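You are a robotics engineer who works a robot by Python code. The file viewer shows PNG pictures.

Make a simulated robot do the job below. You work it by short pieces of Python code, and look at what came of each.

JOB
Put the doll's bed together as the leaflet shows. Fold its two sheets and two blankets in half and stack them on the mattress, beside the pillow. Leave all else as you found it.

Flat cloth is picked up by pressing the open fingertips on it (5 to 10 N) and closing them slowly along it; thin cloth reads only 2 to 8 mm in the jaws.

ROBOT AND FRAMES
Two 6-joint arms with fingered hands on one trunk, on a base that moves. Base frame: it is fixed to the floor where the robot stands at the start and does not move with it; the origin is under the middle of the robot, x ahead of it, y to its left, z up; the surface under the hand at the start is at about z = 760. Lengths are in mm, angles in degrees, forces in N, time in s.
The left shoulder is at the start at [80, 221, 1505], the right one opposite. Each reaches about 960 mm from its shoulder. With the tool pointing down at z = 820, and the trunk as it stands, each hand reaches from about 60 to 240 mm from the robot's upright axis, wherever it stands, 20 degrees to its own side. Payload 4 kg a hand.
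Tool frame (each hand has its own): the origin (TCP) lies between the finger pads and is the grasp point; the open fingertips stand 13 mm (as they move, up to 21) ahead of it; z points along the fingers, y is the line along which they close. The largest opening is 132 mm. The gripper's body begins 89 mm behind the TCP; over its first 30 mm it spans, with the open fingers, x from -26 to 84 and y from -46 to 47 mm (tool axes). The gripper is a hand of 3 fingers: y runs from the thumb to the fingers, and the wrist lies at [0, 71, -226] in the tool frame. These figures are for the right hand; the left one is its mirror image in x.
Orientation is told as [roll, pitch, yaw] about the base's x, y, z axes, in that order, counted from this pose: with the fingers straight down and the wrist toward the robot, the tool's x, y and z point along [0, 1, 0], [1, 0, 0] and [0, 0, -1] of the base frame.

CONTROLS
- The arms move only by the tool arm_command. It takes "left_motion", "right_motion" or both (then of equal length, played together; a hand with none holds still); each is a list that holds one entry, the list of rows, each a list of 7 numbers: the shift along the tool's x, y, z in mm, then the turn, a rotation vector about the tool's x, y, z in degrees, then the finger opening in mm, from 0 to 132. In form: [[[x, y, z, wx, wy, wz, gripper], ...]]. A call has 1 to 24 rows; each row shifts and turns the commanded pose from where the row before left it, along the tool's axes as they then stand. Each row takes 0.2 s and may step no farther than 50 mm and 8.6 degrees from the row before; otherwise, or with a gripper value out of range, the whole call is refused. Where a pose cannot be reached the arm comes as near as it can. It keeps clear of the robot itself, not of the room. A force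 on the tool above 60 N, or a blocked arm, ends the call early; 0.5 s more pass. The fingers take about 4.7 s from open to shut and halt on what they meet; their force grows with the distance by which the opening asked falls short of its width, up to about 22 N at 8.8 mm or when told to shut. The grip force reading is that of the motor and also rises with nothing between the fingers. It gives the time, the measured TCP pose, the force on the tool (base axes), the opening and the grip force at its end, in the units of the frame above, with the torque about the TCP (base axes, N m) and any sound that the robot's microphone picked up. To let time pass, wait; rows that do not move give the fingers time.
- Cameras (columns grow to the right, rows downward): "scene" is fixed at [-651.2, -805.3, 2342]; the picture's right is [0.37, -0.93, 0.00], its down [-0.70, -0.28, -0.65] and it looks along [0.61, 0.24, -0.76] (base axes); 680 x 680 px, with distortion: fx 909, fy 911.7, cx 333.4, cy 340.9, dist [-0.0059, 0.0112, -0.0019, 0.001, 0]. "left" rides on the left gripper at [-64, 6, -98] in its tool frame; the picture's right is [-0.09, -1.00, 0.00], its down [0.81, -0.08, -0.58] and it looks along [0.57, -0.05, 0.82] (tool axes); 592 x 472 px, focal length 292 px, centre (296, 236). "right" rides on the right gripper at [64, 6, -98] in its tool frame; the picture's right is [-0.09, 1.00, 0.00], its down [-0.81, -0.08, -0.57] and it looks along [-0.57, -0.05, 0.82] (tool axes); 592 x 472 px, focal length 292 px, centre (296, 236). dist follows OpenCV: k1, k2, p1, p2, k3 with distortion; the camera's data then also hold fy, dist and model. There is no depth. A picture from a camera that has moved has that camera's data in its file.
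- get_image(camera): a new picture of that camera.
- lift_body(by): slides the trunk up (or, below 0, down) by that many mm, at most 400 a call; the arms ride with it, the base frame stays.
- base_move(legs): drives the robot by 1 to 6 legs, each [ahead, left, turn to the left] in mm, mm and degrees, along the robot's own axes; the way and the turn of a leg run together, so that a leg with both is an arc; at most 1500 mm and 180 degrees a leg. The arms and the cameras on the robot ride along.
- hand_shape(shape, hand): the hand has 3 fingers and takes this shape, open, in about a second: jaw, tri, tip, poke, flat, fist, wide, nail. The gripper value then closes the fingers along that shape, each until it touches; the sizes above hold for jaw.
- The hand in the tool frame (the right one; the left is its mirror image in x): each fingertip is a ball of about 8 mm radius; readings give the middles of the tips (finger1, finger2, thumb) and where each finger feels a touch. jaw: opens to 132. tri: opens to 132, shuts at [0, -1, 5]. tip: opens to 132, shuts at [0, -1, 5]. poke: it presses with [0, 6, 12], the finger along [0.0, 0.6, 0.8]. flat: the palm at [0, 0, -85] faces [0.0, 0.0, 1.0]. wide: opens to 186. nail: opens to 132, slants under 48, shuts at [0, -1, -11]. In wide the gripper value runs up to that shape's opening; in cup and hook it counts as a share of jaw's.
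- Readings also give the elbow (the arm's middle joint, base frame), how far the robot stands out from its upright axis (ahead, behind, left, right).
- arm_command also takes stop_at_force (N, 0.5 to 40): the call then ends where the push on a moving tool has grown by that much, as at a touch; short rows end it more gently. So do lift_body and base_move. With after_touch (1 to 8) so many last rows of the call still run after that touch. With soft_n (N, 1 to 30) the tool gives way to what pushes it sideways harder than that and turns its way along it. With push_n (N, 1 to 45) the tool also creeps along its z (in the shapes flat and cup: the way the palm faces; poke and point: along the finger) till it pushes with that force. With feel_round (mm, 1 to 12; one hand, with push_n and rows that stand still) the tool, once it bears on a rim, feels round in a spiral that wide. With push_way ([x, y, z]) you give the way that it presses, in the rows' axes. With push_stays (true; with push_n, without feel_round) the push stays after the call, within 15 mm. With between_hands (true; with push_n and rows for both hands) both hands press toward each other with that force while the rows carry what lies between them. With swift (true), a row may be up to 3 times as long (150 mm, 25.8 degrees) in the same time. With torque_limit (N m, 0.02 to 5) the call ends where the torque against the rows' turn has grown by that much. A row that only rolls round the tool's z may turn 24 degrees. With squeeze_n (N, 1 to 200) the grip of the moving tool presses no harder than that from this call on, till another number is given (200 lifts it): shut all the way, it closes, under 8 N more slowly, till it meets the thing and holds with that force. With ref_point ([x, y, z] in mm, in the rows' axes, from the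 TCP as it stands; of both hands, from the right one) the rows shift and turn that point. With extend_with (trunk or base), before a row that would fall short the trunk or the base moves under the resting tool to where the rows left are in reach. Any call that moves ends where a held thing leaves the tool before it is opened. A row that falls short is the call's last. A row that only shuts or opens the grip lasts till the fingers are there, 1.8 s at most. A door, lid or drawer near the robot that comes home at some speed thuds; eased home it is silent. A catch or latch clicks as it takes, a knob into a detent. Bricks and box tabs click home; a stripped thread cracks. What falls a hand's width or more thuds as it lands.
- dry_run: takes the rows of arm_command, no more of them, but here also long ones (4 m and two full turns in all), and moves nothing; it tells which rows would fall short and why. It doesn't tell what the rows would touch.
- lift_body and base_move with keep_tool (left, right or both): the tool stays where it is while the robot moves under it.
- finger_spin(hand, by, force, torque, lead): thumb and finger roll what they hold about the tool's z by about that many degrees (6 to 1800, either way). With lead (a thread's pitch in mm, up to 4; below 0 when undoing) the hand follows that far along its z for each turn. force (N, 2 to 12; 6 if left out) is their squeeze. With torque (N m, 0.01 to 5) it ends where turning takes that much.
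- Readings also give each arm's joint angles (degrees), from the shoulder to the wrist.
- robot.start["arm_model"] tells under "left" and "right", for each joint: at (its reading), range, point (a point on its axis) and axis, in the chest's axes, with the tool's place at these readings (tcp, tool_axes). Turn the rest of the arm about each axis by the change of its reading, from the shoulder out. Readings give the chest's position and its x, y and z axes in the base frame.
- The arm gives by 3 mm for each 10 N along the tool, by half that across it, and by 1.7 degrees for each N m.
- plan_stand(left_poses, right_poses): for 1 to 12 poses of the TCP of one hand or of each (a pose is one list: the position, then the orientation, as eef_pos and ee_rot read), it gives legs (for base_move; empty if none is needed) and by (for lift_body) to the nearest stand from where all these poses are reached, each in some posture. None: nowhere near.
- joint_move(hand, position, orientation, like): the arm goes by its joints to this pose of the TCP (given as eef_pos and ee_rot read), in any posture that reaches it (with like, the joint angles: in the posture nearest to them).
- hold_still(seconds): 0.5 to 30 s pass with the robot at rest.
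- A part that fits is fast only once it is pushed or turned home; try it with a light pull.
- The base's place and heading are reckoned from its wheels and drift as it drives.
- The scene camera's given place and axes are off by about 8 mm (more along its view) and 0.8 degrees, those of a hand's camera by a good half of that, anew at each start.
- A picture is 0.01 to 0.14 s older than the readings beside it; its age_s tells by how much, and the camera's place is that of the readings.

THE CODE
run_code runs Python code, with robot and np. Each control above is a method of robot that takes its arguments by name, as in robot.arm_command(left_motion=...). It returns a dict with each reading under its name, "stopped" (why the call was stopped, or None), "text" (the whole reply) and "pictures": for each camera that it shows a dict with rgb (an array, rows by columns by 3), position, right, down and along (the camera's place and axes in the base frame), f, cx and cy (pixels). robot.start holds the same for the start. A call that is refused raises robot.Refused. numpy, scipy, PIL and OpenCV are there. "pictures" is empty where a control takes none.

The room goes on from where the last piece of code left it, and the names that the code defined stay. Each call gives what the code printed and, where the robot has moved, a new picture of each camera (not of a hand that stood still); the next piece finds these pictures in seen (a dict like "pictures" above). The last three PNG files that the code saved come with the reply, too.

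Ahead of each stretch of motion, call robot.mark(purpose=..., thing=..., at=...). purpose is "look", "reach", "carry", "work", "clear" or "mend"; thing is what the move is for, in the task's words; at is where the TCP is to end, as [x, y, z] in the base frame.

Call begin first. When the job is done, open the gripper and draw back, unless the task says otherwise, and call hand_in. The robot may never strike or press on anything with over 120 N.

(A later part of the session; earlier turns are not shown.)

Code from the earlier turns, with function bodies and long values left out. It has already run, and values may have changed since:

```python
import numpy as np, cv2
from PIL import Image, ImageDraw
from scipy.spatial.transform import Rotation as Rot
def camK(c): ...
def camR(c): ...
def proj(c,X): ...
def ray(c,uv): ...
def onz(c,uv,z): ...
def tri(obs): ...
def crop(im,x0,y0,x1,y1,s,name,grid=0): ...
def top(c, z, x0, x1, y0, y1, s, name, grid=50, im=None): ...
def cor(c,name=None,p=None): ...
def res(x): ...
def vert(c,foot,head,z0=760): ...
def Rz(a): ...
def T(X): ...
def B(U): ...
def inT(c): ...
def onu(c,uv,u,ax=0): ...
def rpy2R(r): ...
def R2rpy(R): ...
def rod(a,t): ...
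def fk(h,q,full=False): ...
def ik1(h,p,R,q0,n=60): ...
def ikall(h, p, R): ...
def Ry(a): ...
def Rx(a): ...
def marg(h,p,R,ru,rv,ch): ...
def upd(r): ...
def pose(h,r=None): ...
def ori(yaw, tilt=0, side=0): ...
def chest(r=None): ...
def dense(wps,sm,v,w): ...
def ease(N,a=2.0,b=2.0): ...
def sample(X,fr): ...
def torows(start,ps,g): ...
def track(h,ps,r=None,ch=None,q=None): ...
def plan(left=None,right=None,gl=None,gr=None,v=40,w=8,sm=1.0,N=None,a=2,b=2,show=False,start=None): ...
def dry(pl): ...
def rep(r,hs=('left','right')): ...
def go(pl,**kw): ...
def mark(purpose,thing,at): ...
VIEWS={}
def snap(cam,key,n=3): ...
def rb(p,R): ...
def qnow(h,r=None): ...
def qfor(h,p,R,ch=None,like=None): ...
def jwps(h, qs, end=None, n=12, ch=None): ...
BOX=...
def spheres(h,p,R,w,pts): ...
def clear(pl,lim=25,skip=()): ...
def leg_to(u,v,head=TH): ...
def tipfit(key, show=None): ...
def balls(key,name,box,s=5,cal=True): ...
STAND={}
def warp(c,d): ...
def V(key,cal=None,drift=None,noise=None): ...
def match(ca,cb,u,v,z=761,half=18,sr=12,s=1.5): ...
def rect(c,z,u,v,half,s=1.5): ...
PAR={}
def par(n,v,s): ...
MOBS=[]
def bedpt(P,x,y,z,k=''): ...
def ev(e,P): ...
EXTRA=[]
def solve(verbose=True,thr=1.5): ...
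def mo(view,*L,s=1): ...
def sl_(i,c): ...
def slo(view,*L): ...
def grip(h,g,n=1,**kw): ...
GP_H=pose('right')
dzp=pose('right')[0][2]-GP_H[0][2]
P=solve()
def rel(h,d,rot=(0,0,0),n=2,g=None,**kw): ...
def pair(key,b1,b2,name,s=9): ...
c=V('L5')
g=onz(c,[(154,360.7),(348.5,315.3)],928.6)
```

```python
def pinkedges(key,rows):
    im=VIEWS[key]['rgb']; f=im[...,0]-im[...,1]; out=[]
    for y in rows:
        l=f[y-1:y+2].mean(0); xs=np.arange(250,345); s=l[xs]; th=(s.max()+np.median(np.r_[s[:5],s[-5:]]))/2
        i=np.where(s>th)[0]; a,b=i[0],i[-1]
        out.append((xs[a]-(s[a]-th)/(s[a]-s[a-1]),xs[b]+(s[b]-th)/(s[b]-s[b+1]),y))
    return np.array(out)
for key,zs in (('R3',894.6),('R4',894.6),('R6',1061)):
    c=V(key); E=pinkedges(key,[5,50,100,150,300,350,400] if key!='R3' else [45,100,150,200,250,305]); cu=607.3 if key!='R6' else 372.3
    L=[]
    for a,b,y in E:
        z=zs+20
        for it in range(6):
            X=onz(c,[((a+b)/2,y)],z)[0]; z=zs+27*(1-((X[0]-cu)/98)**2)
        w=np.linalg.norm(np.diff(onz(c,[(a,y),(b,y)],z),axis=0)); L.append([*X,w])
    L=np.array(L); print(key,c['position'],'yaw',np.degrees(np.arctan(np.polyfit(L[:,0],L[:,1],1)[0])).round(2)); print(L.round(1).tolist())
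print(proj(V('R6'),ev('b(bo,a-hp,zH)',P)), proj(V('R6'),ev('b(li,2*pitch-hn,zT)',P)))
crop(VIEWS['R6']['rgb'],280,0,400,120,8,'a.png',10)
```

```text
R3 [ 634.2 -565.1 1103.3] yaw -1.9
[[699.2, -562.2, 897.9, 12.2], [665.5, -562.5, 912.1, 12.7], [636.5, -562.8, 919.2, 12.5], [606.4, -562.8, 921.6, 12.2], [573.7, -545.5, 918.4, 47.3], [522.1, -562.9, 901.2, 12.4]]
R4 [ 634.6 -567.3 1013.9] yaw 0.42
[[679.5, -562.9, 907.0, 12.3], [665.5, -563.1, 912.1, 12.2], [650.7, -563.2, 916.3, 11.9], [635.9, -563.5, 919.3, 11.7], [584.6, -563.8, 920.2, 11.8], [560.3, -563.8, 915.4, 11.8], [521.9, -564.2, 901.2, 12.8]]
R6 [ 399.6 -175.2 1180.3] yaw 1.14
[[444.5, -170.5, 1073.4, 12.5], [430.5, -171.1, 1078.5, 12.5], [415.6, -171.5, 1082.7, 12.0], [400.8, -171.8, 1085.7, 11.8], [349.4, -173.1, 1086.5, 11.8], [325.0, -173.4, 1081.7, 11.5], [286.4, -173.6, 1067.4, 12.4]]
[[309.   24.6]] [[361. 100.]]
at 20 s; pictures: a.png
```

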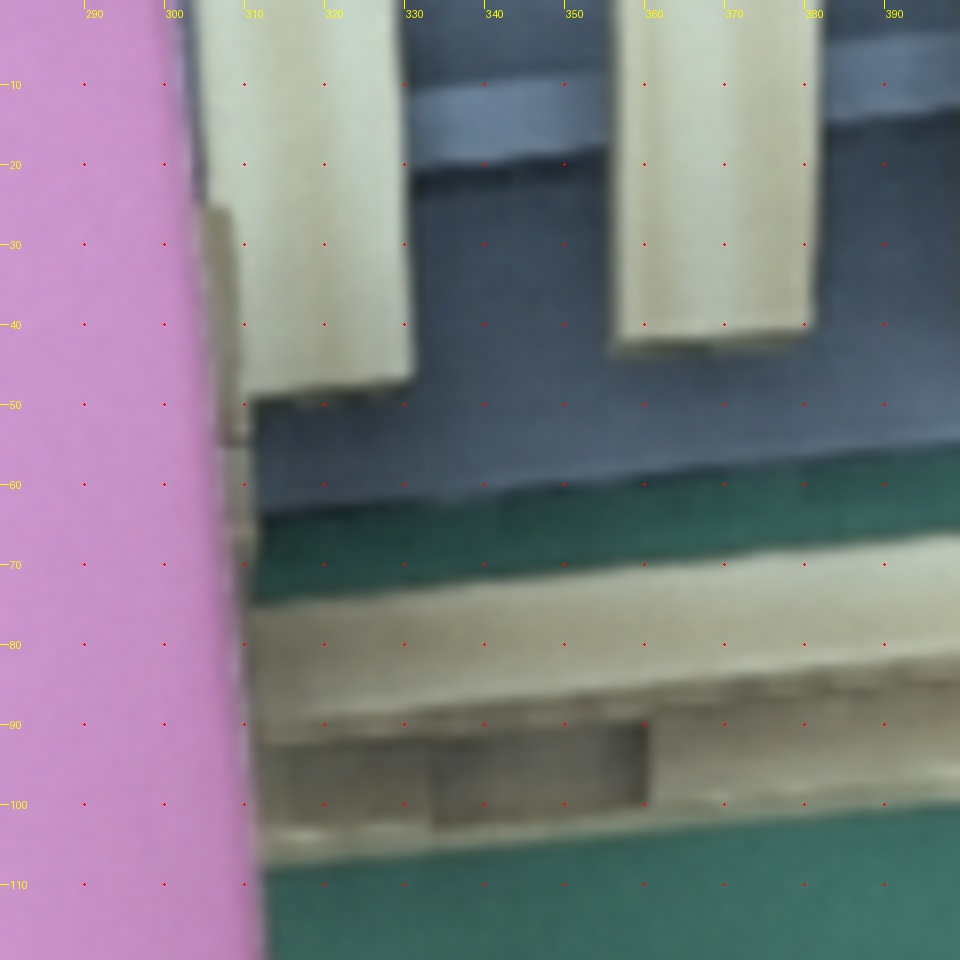

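```python
p,R=pose('right'); Rn=Rz(-0.25)@Rot.from_rotvec(np.radians(-2.1)*R[:,0]).as_matrix()@R
mark('work','headboard',[371,-169,948])
pl=plan(right=[(p+[0,2.1,-1],Rn),(p+[0,2.1,-16],Rn)],v=5,w=1.1,sm=0,a=0,b=0,N=5)
r=go(pl,stop_at_force=3.5)
snap('left','L7'); snap('right','R7'); STAND.update(L7=1,R7=1)
pair('L7',(125,330,185,390),(320,285,380,345),'a.png',12)
```

```text
right N 5 step 5.0 1.1 ikerr 0.1 margins [ 45.  58.  17. 160.  35.  26.] dq 1.0 qend [-62.  -8. 127.   3. -77. 146.]
right T [ 372.  -168.5 1056.4] rpy [ 20.   -2.  -90.8] F [-0.1  1.5 -2.4] M [-250.   19.  -90.] w 7.8 gf 22.3 q [-62.6, -7.9, 0.0, 128.8, 2.4, -78.7, 146.2]
t 21.8 stopped: stopped in row 5 (right hand): the force on the tool changed by as much as was asked; the commanded pose now lies on the row's line, as far along as the tool got chest z 1505.0 {'right_touch': [[11.8, 6.0, 4.5], [-12.5, 6.2, 5.3], [0.2, -5.6, 3.9]], "right joints allow a turn about the tool's z of": [20.0, -60.0], 'stopped in row 5 (right hand)': "the force on the tool changed by as much as was asked; the commanded pose now lies on the row's line, as far along as the tool got"}
at 22 s; pictures: scene, right, a.png
```

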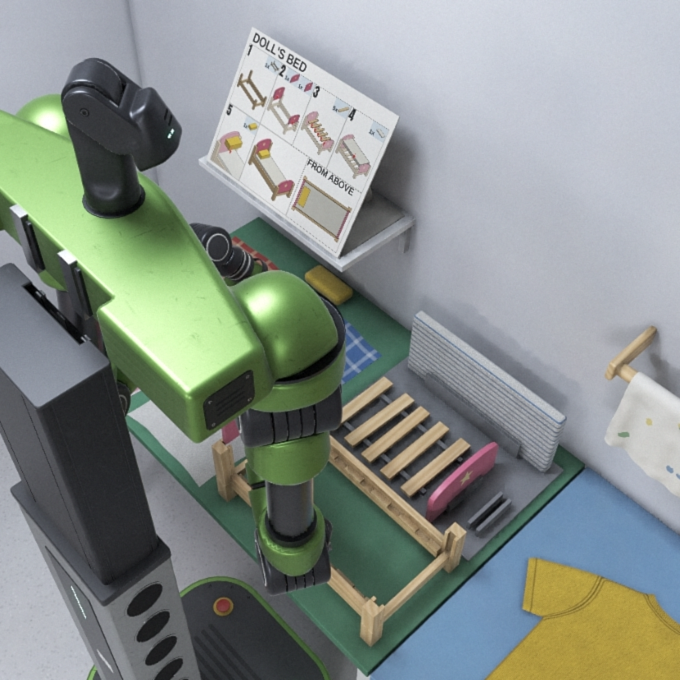

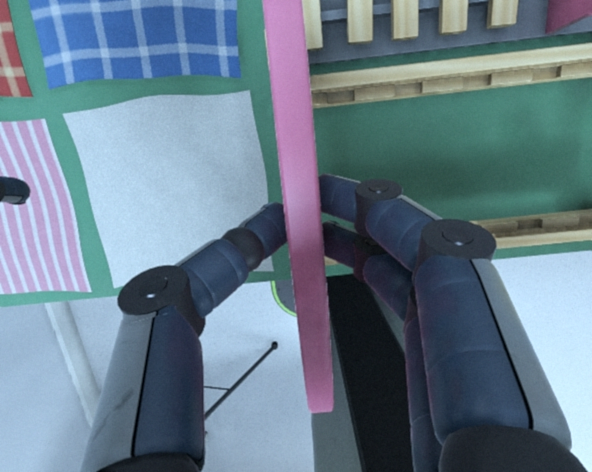

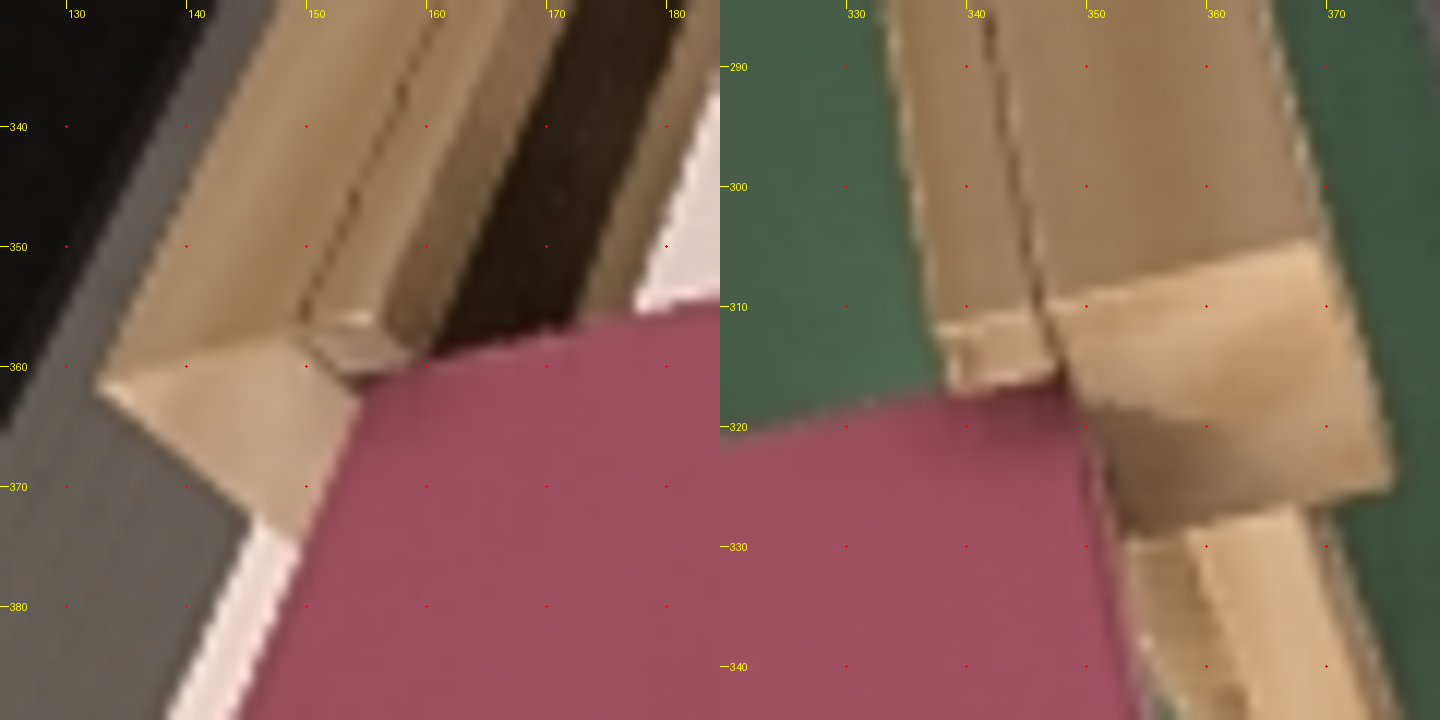

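```python
c=V('L5')
g=onz(c,[(154,361),(348.5,315.8),(160,359.3),(339.3,317.6)],928.6); print('groove',g)
for z in (928.6,929.6,930.6):
    b_=onz(c,[(154.8,361.6),(348.3,316.3)],z); print(z,(b_-g[:2]).round(1).tolist(), 'width',np.linalg.norm(b_[1]-b_[0]))
# sub-pixel lower edge of the board
def lowedge(key,xs,y0,y1):
    im=VIEWS[key]['rgb']; f=im[...,0]-im[...,1]; o=[]
    for x in xs:
        l=f[y0:y1,x-1:x+2].mean(1); d=np.diff(l); i=d.argmax(); w=d[i-2:i+3].clip(0); o.append((x,y0+i+.5+(w@np.arange(-2,3))/w.sum()))
    return np.array(o)
for k in ('L6','L7'):
    E=lowedge(k,range(180,331,15),305,372); X=onz(c,E,928.6); print(k,np.polyfit(X[:,0]-372,X[:,1],1).round(4).tolist(),X[:,1])
print('left wall',ev('b(-bi,a+hg,zH)',P),ev('b(bi,a+hg,zH)',P))
E=pinkedges('R7',[5,50,100,150,300,350,400]); c7=V('R7'); L=[]
for a,b,y in E:
    z=1075
    for it in range(6):
        X=onz(c7,[((a+b)/2,y)],z)[0]; z=1057+27*(1-((X[0]-372)/98)**2)
    L.append(X)
L=np.array(L); print(np.polyfit(L[:,0]-372,L[:,1],1).round(4).tolist())
```

```text
groove [[ 273.  -163.4  928.6]
 [ 470.8 -163.4  928.6]
 [ 280.2 -162.9  928.6]
 [ 462.7 -162.9  928.6]]
928.6 [[0.1, -1.2, 0.0], [-0.3, -0.6, 0.0]] width 197.38007824938074
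929.6 [[1.5, 0.1, 1.0], [-0.2, 0.7, 1.0]] width 196.20053176718628
930.6 [[2.8, 1.3, 2.0], [-0.0, 1.9, 2.0]] width 195.02098528499184
L6 [0.0293, -167.4095] [-169.7 -169.3 -168.8 -168.2 -167.1 -166.3 -166.6 -166.3 -165.7 -165.7 -165.4]
L7 [0.0173, -162.7525] [-164.  -163.7 -163.7 -163.2 -162.7 -162.1 -162.2 -161.9 -161.7 -161.8 -161.6]
left wall [ 280.7 -162.9  928.6] [ 463.2 -162.4  928.6]
[-0.0013, -169.7366]
at 22 s; pictures: none, as the robot has not moved
```

```python
p,R=pose('right'); Rn=Ry(-0.6)@R
mark('work','headboard',[371,-169,948])
pl=plan(right=[(p+[-0.5,0,1.5],Rn),(p+[-0.5,0,-15],Rn)],v=3,w=.6,sm=0,a=0,b=0,N=6)
r=go(pl,stop_at_force=4)
snap('left','L8'); STAND.update(L8=1)
pair('L8',(125,330,185,390),(320,285,380,345),'a.png',12)
```

```text
right N 6 step 3.2 0.6 ikerr 0.0 margins [ 45.  57.  18. 162.  36.  26.] dq 1.0 qend [-62.  -9. 127.   2. -76. 146.]
right T [ 370.4 -168.5 1056.1] rpy [ 20.6  -2.  -90.8] F [-1.3  1.4 -1.3] M [-252.  -26.  -70.] w 7.8 gf 21.6 q [-63.2, -8.2, 0.0, 128.8, 1.6, -78.2, 146.4]
t 23.2 stopped: stopped in row 4 (right hand): the force on the tool changed by as much as was asked; the commanded pose now lies on the row's line, as far along as the tool got chest z 1505.1 {'right_touch': [[11.5, 6.5, 4.6], [-12.0, 6.0, 4.9], [0.4, -5.9, 4.3]], "right joints allow a turn about the tool's z of": [20.0, -60.0], 'stopped in row 4 (right hand)': "the force on the tool changed by as much as was asked; the commanded pose now lies on the row's line, as far along as the tool got"}
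at 23 s; pictures: scene, a.png
```

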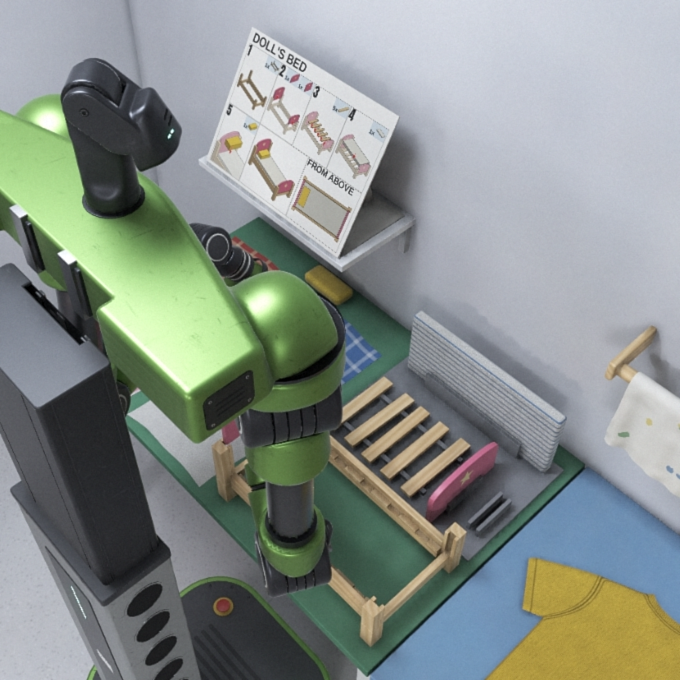

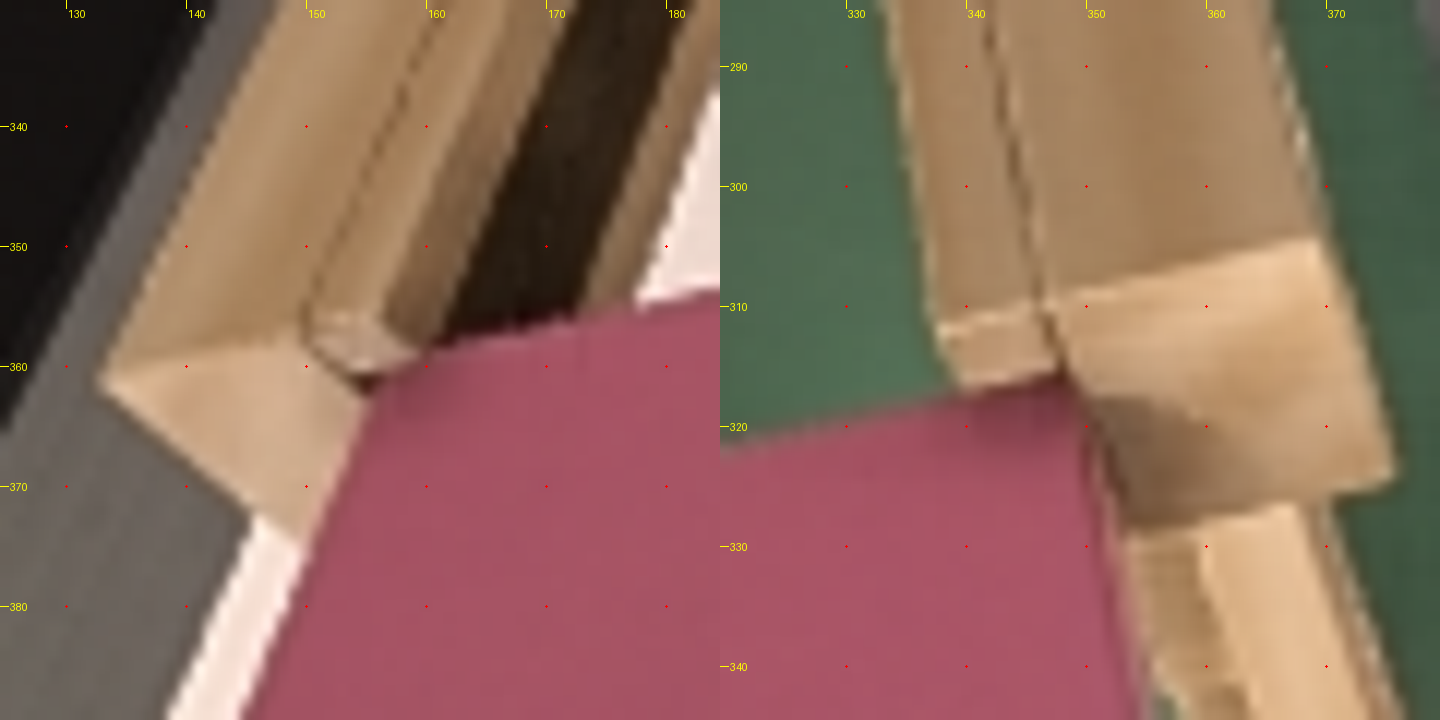

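```python
p,R=pose('right')
mark('work','headboard',[371,-169,948])
pl=plan(right=[(p+[-0.7,-0.6,1.2],R),(p+[-0.7,-0.6,-15],R)],v=3,w=.6,sm=0,a=0,b=0,N=7)
r=go(pl,stop_at_force=7)
snap('left','L9'); STAND.update(L9=1)
pair('L9',(125,330,185,390),(320,285,380,345),'a.png',12)
```

```text
right N 7 step 2.5 0.0 ikerr 0.0 margins [ 44.  57.  18. 162.  37.  26.] dq 0.0 qend [-63.  -9. 127.   2. -75. 146.]
right T [ 370.5 -168.6 1040.9] rpy [ 20.6  -2.  -90.9] F [ 0.2  1.5 -2.3] M [-261.   68.  -70.] w 7.5 gf 22.3 q [-63.2, -9.2, 0.0, 127.0, 1.6, -75.4, 146.4]
t 25.0 stopped: None chest z 1505.1 {'right_touch': [[12.2, 5.7, 4.6], [-11.9, 6.5, 4.1], [-0.1, -5.9, 5.0]], "right joints allow a turn about the tool's z of": [20.0, -60.0]}
at 25 s; pictures: scene, right, a.png
```

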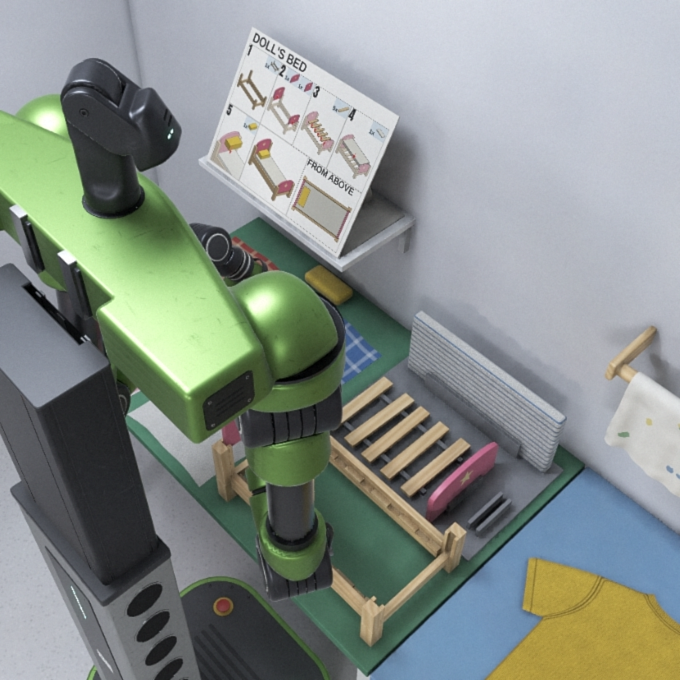

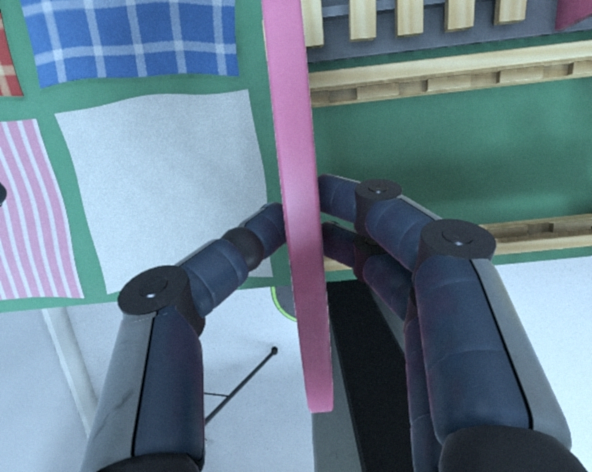

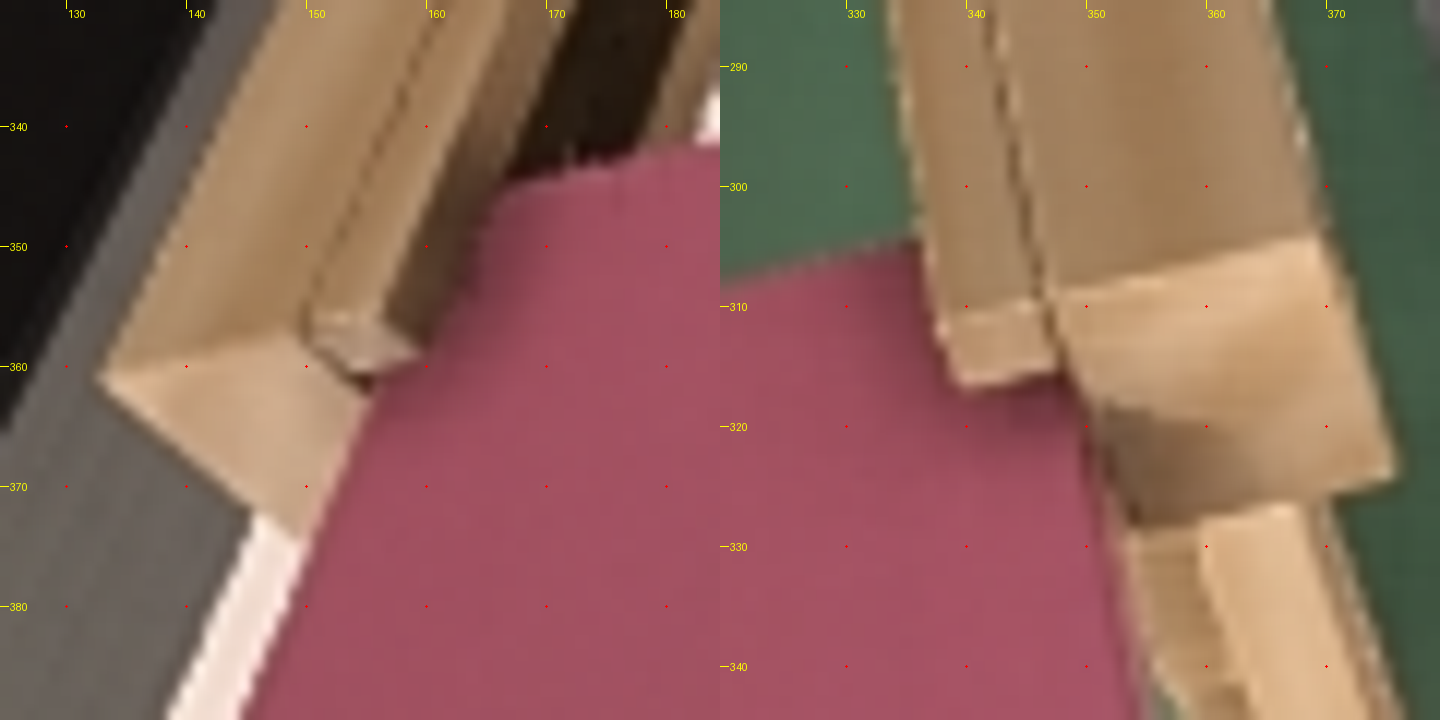

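```python
p,R=pose('right')
mark('work','headboard',[370.5,-168.6,945])
pl=plan(right=[(p+[0,0,-101],R)],v=6,a=1,b=5); clear(pl,10)
r=go(pl,stop_at_force=8)
snap('left','L10'); STAND.update(L10=1)
crop(VIEWS['L10']['rgb'],100,170,420,420,4,'a.png',20)
```

```text
right N 20 step 5.9 0.0 ikerr 0.1 margins [ 44.  54.  21. 162.  40.  26.] dq 1.0 qend [-63. -12. 113.   2. -58. 145.]
right clearance {}
arm to arm (49, 'forearm', 'flange', 0)
right T [ 370.6 -168.6  947.7] rpy [ 20.6  -2.  -90.8] F [ 0.1  1.3 -0.4] M [-208.   71.  -70.] w 7.8 gf 22.0 q [-63.1, -12.6, 0.0, 114.1, 1.9, -59.1, 145.8]
t 29.9 stopped: stopped in row 19 (right hand): the force on the tool changed by as much as was asked; the commanded pose now lies on the row's line, as far along as the tool got chest z 1505.0 {'right_touch': [[11.6, 5.8, 4.6], [-11.4, 6.1, 4.3], [-0.2, -5.3, 4.7]], "right joints allow a turn about the tool's z of": [10.0, -90.0], 'stopped in row 19 (right hand)': "the force on the tool changed by as much as was asked; the commanded pose now lies on the row's line, as far along as the tool got"}
at 30 s; pictures: scene, right, a.png
```

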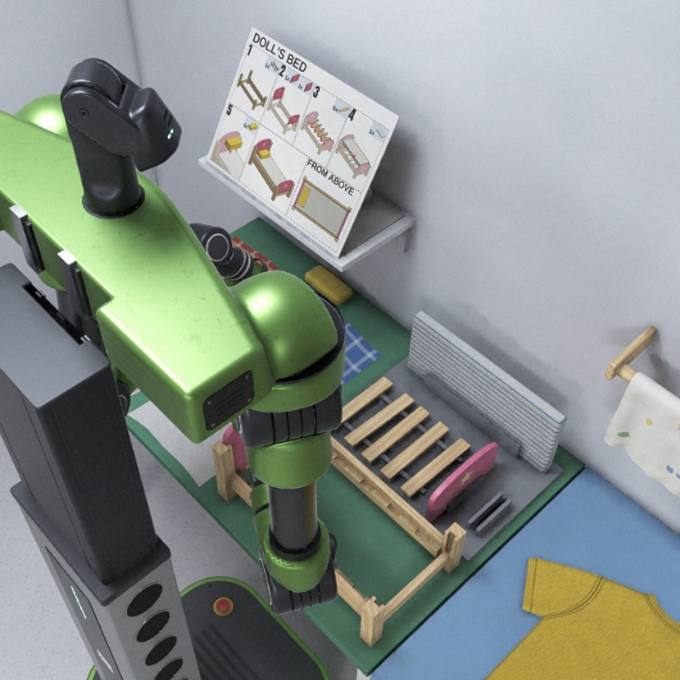

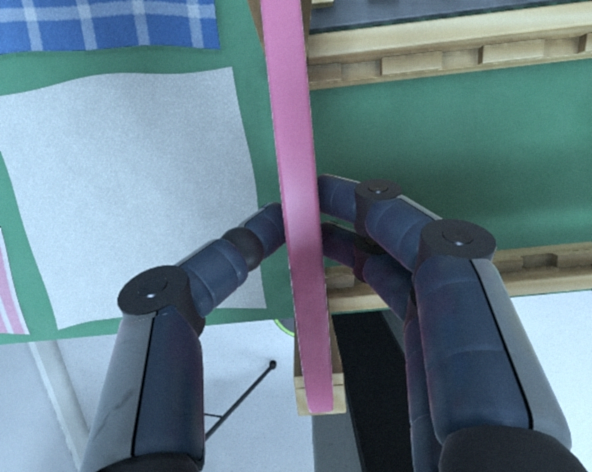

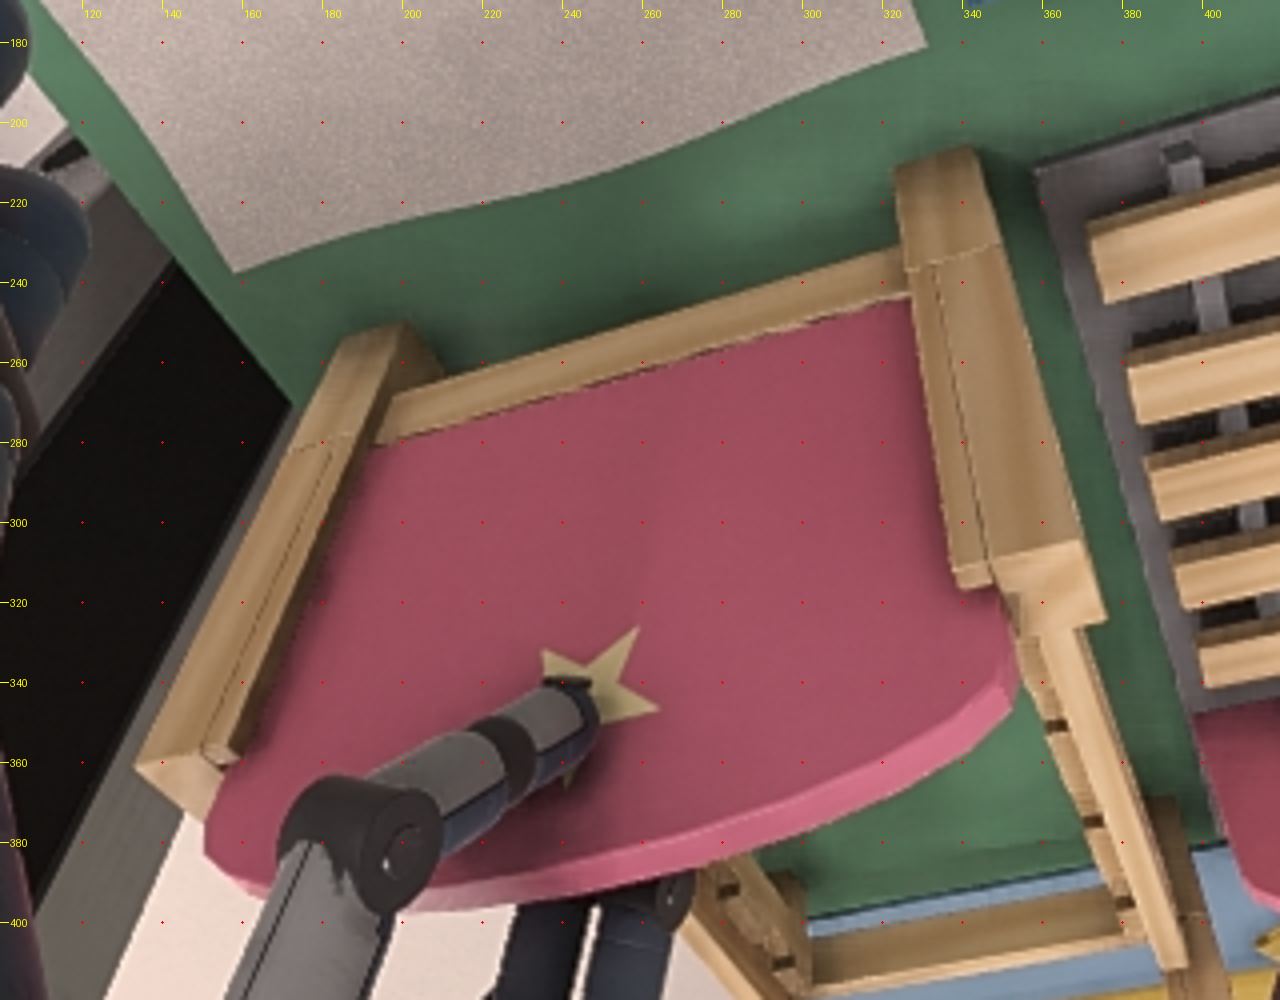

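```python
mark('work','headboard',[370.5,-168.6,946])
R=pose('right')[1]
r=upd(robot.arm_command(right_motion=[[[0,0,0,0,0,0,0]]*7],push_n=14,push_way=[float(x) for x in R.T@[0,0,-1]])); rep(r,['right']); 
snap('left','L11'); STAND.update(L11=1)
a=crop(VIEWS['L10']['rgb'],180,225,340,295,8,None); b=crop(VIEWS['L11']['rgb'],180,225,340,295,8,None)
I=Image.new('RGB',(a.width,a.height*2)); I.paste(a,(0,0)); I.paste(b,(0,a.height)); I.save('a.png')
```

```text
right T [ 370.4 -168.2  947. ] rpy [ 20.9  -1.7 -90.8] F [ 1.7  1.2 12. ] M [-261.   91.  -70.] w 7.8 gf 21.8 q [-63.2, -12.7, 0.0, 113.9, 1.7, -58.4, 145.8]
t 31.4 stopped: None chest z 1505.2 {'left_mean force': [0.34, -0.7, -0.03], 'right_mean force': [1.53, 0.75, 9.52], 'right_touch': [[11.1, 7.0, 5.1], [-11.9, 6.5, 4.2], [-0.8, -5.9, 4.2]], "right joints allow a turn about the tool's z of": [10.0, -90.0]}
at 31 s; pictures: scene, a.png
```

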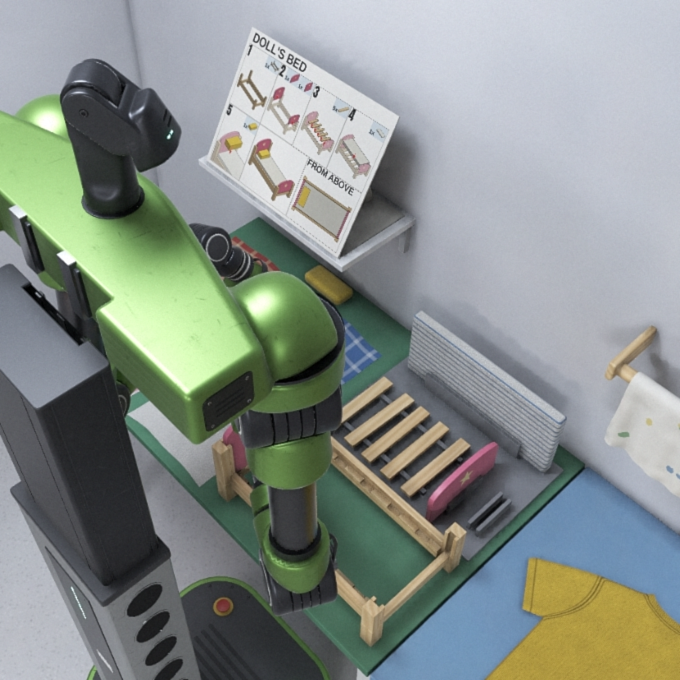

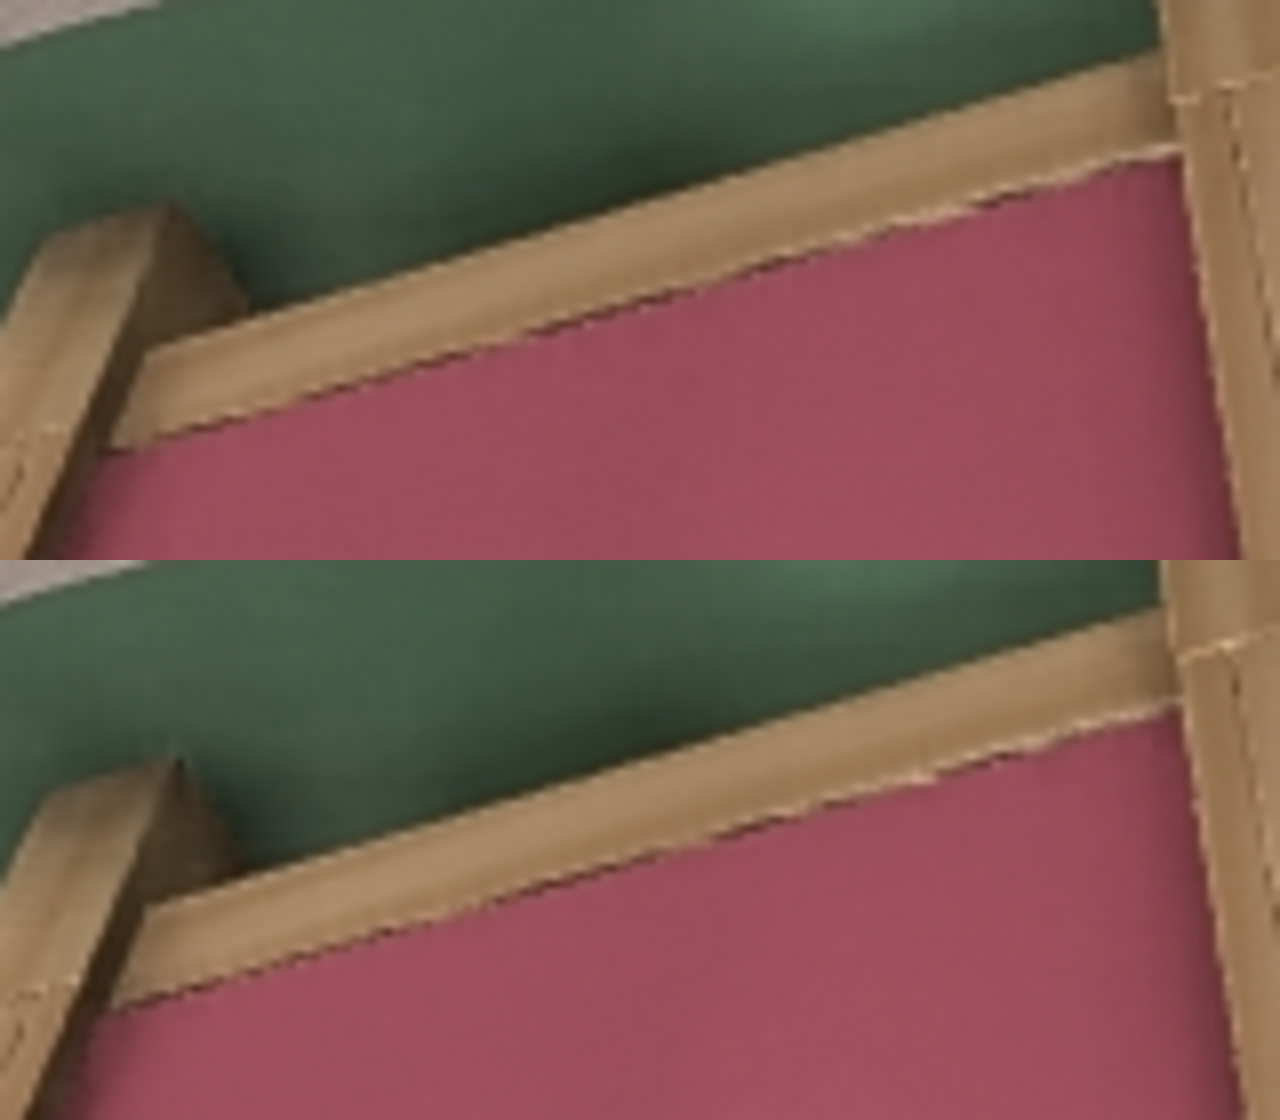

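```python
BOX['hboard']=([274,-175,818],[470,-163,975])
mark('clear','headboard',[371,-168.6,1000])
r=grip('right',32)
RB=Rz(0.2)@ori(-90,20); RB=Rot.from_rotvec(np.radians(-2.0)*RB[:,0]).as_matrix()@RB
mark('reach','footboard',[606,-487,915])
pl=plan(right=[([371,-169,1025],None),([570,-440,1000],RB),([606,-487,915],RB)],gr=34,v=45,sm=.6); clear(pl,20)
r=go(pl); snap('right','R12'); STAND['R12']=1
pair('R12',(250,0,350,110),(270,290,380,420),'a.png',7)
```

```text
right T [ 370.8 -168.4  948.3] rpy [ 20.9  -1.7 -90.8] F [ 0.3  1.8 -0.1] M [-262.   46. -100.] w 31.7 gf 0.0 q [-63.2, -12.8, 0.0, 114.2, 1.7, -58.7, 145.8]
t 33.5 stopped: None chest z 1505.1 {'left_mean force': [0.33, -0.71, -0.05], 'right_mean force': [0.6, 1.52, -0.58], "right joints allow a turn about the tool's z of": [10.0, -90.0]}
[[[11.9, 22.8, 4.7], [-11.3, 23.6, 4.3], [0.2, -25.0, 4.5]]]
right N 14 step 43.1 0.1 ikerr 0.2 margins [ 44.  51.  19. 123.  25.  27.] dq 9.0 qend [  8.  -0.  96.  41. -84.  75.]
right clearance {'hboard': (11, 'finger', 0)}
arm to arm (62, 'forearm', 'flange', 1)
right T [ 604.7 -488.8  908.7] rpy [ 19.9  -2.2 -90.8] F [ 0.1  1.8 -0.1] M [-286.    2.  -90.] w 33.8 gf 0.0 q [8.2, -1.0, 0.0, 96.4, 40.4, -83.8, 74.6]
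t 36.8 stopped: None chest z 1505.1 {"right joints allow a turn about the tool's z of": [80.0, -70.0]}
at 37 s; pictures: scene, right, a.png
```

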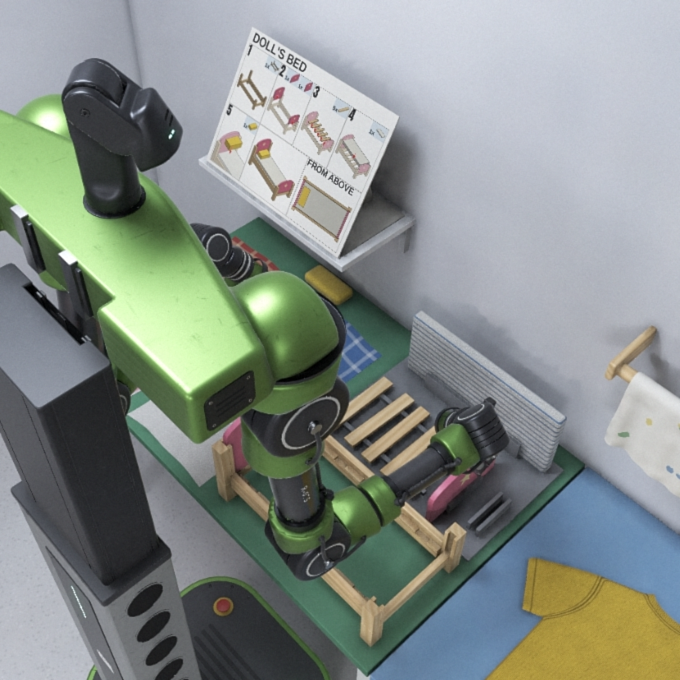

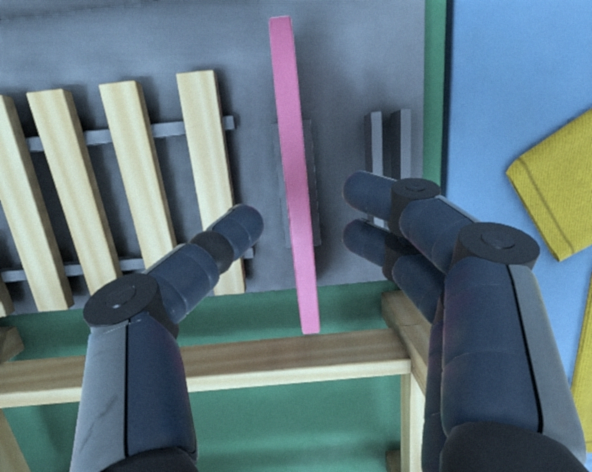

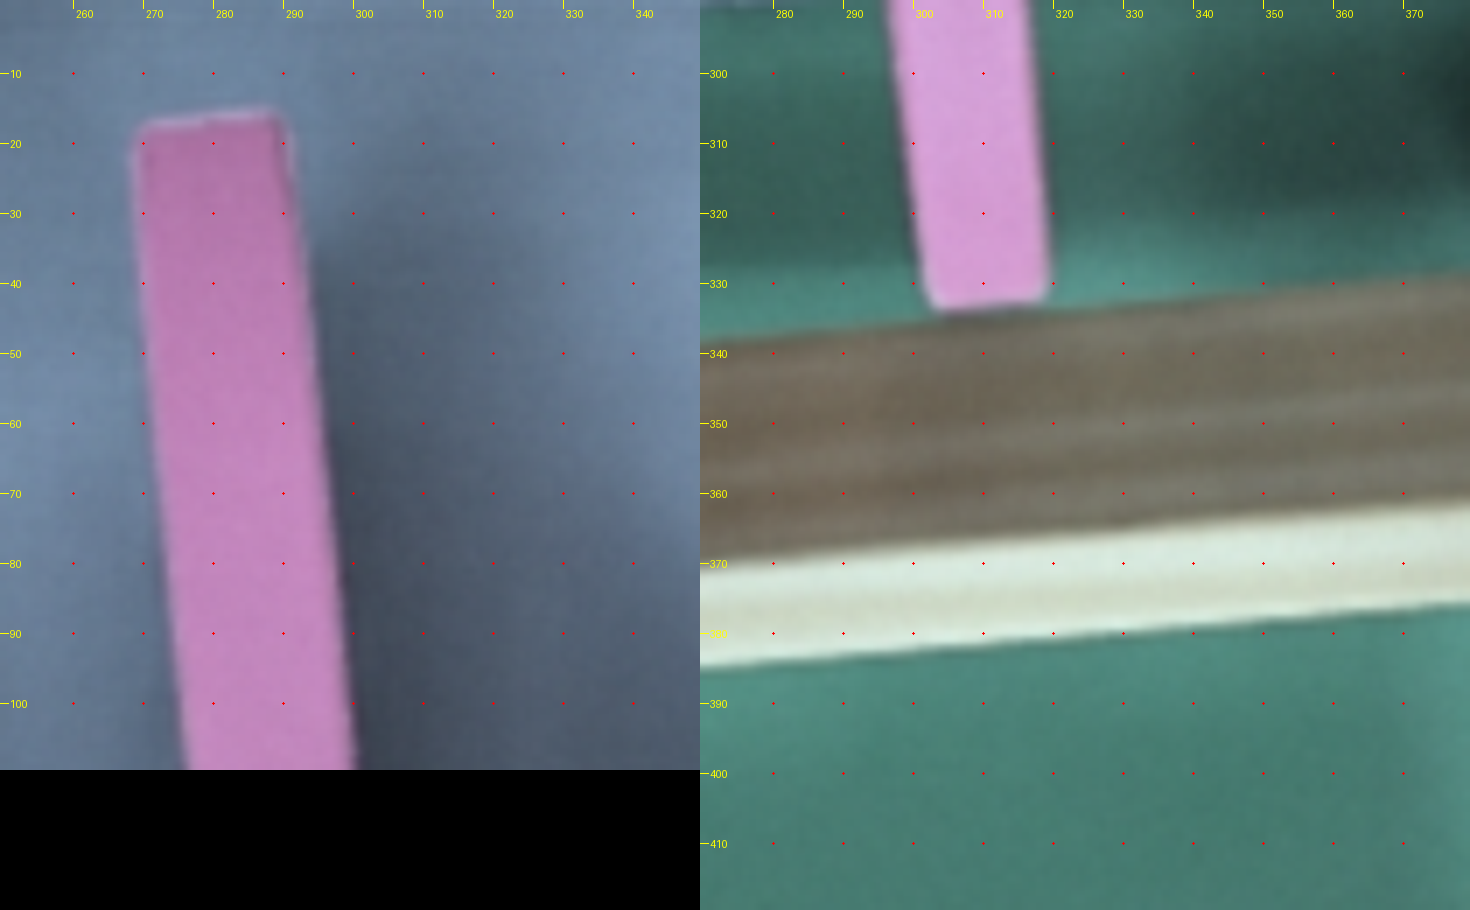

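```python
# drop the held-board terms of the headboard
MOBS[:]=[o for o in MOBS if "'G'" not in o[1]]; EXTRA.clear()
for n in ['cuG','cvG','psiG','zG','leanG','rollG']: PAR.pop(n)
mo('R12',("b(bw,bt+leanF,zFs,'F')",(268.5,16.7)),("b(bw,-bt+leanF,zFs,'F')",(290,14.3)),("b(-bw,bt+leanF,zFs,'F')",(302,334.2)),("b(-bw,-bt+leanF,zFs,'F')",(319.5,333)))
def refine(key,uv,w=4):
    g=VIEWS[key]['rgb'].mean(2).astype(np.float32); p=np.array(uv,np.float32).reshape(-1,1,2).copy()
    cv2.cornerSubPix(g,p,(w,w),(-1,-1),(3,30,.01)); return p.reshape(-1,2)
P={n:v[0] for n,v in PAR.items()}
for i,cn in ((3,'fl'),(3,'fr'),(4,'fl'),(4,'fr'),(5,'fl'),(5,'fr'),(2,'nl'),(2,'nr'),(5,'nr')):
    uv=proj(V('R12'),ev(sl_(i,cn),P))[0]; print(i,cn,uv,refine('R12',uv)[0])
crop(VIEWS['R12']['rgb'],20,60,260,320,5,'a.png',10)
```

```text
3 fl [24.8 92.3] [25.6 92.9]
3 fr [61.  88.2] [61.7 88.4]
4 fl [97.1 83.8] [98.1 84.6]
4 fr [133.9  79.6] [134.3  80.4]
5 fl [174.7  73. ] [175.5  73.5]
5 fr [212.1  69.5] [212.5  69.8]
2 nl [ 37.4 311.2] [ 38.6 311.6]
2 nr [ 67.3 309.3] [ 67.4 308.7]
5 nr [244.3 292.8] [243.8 292.4]
at 37 s; pictures: a.png
```

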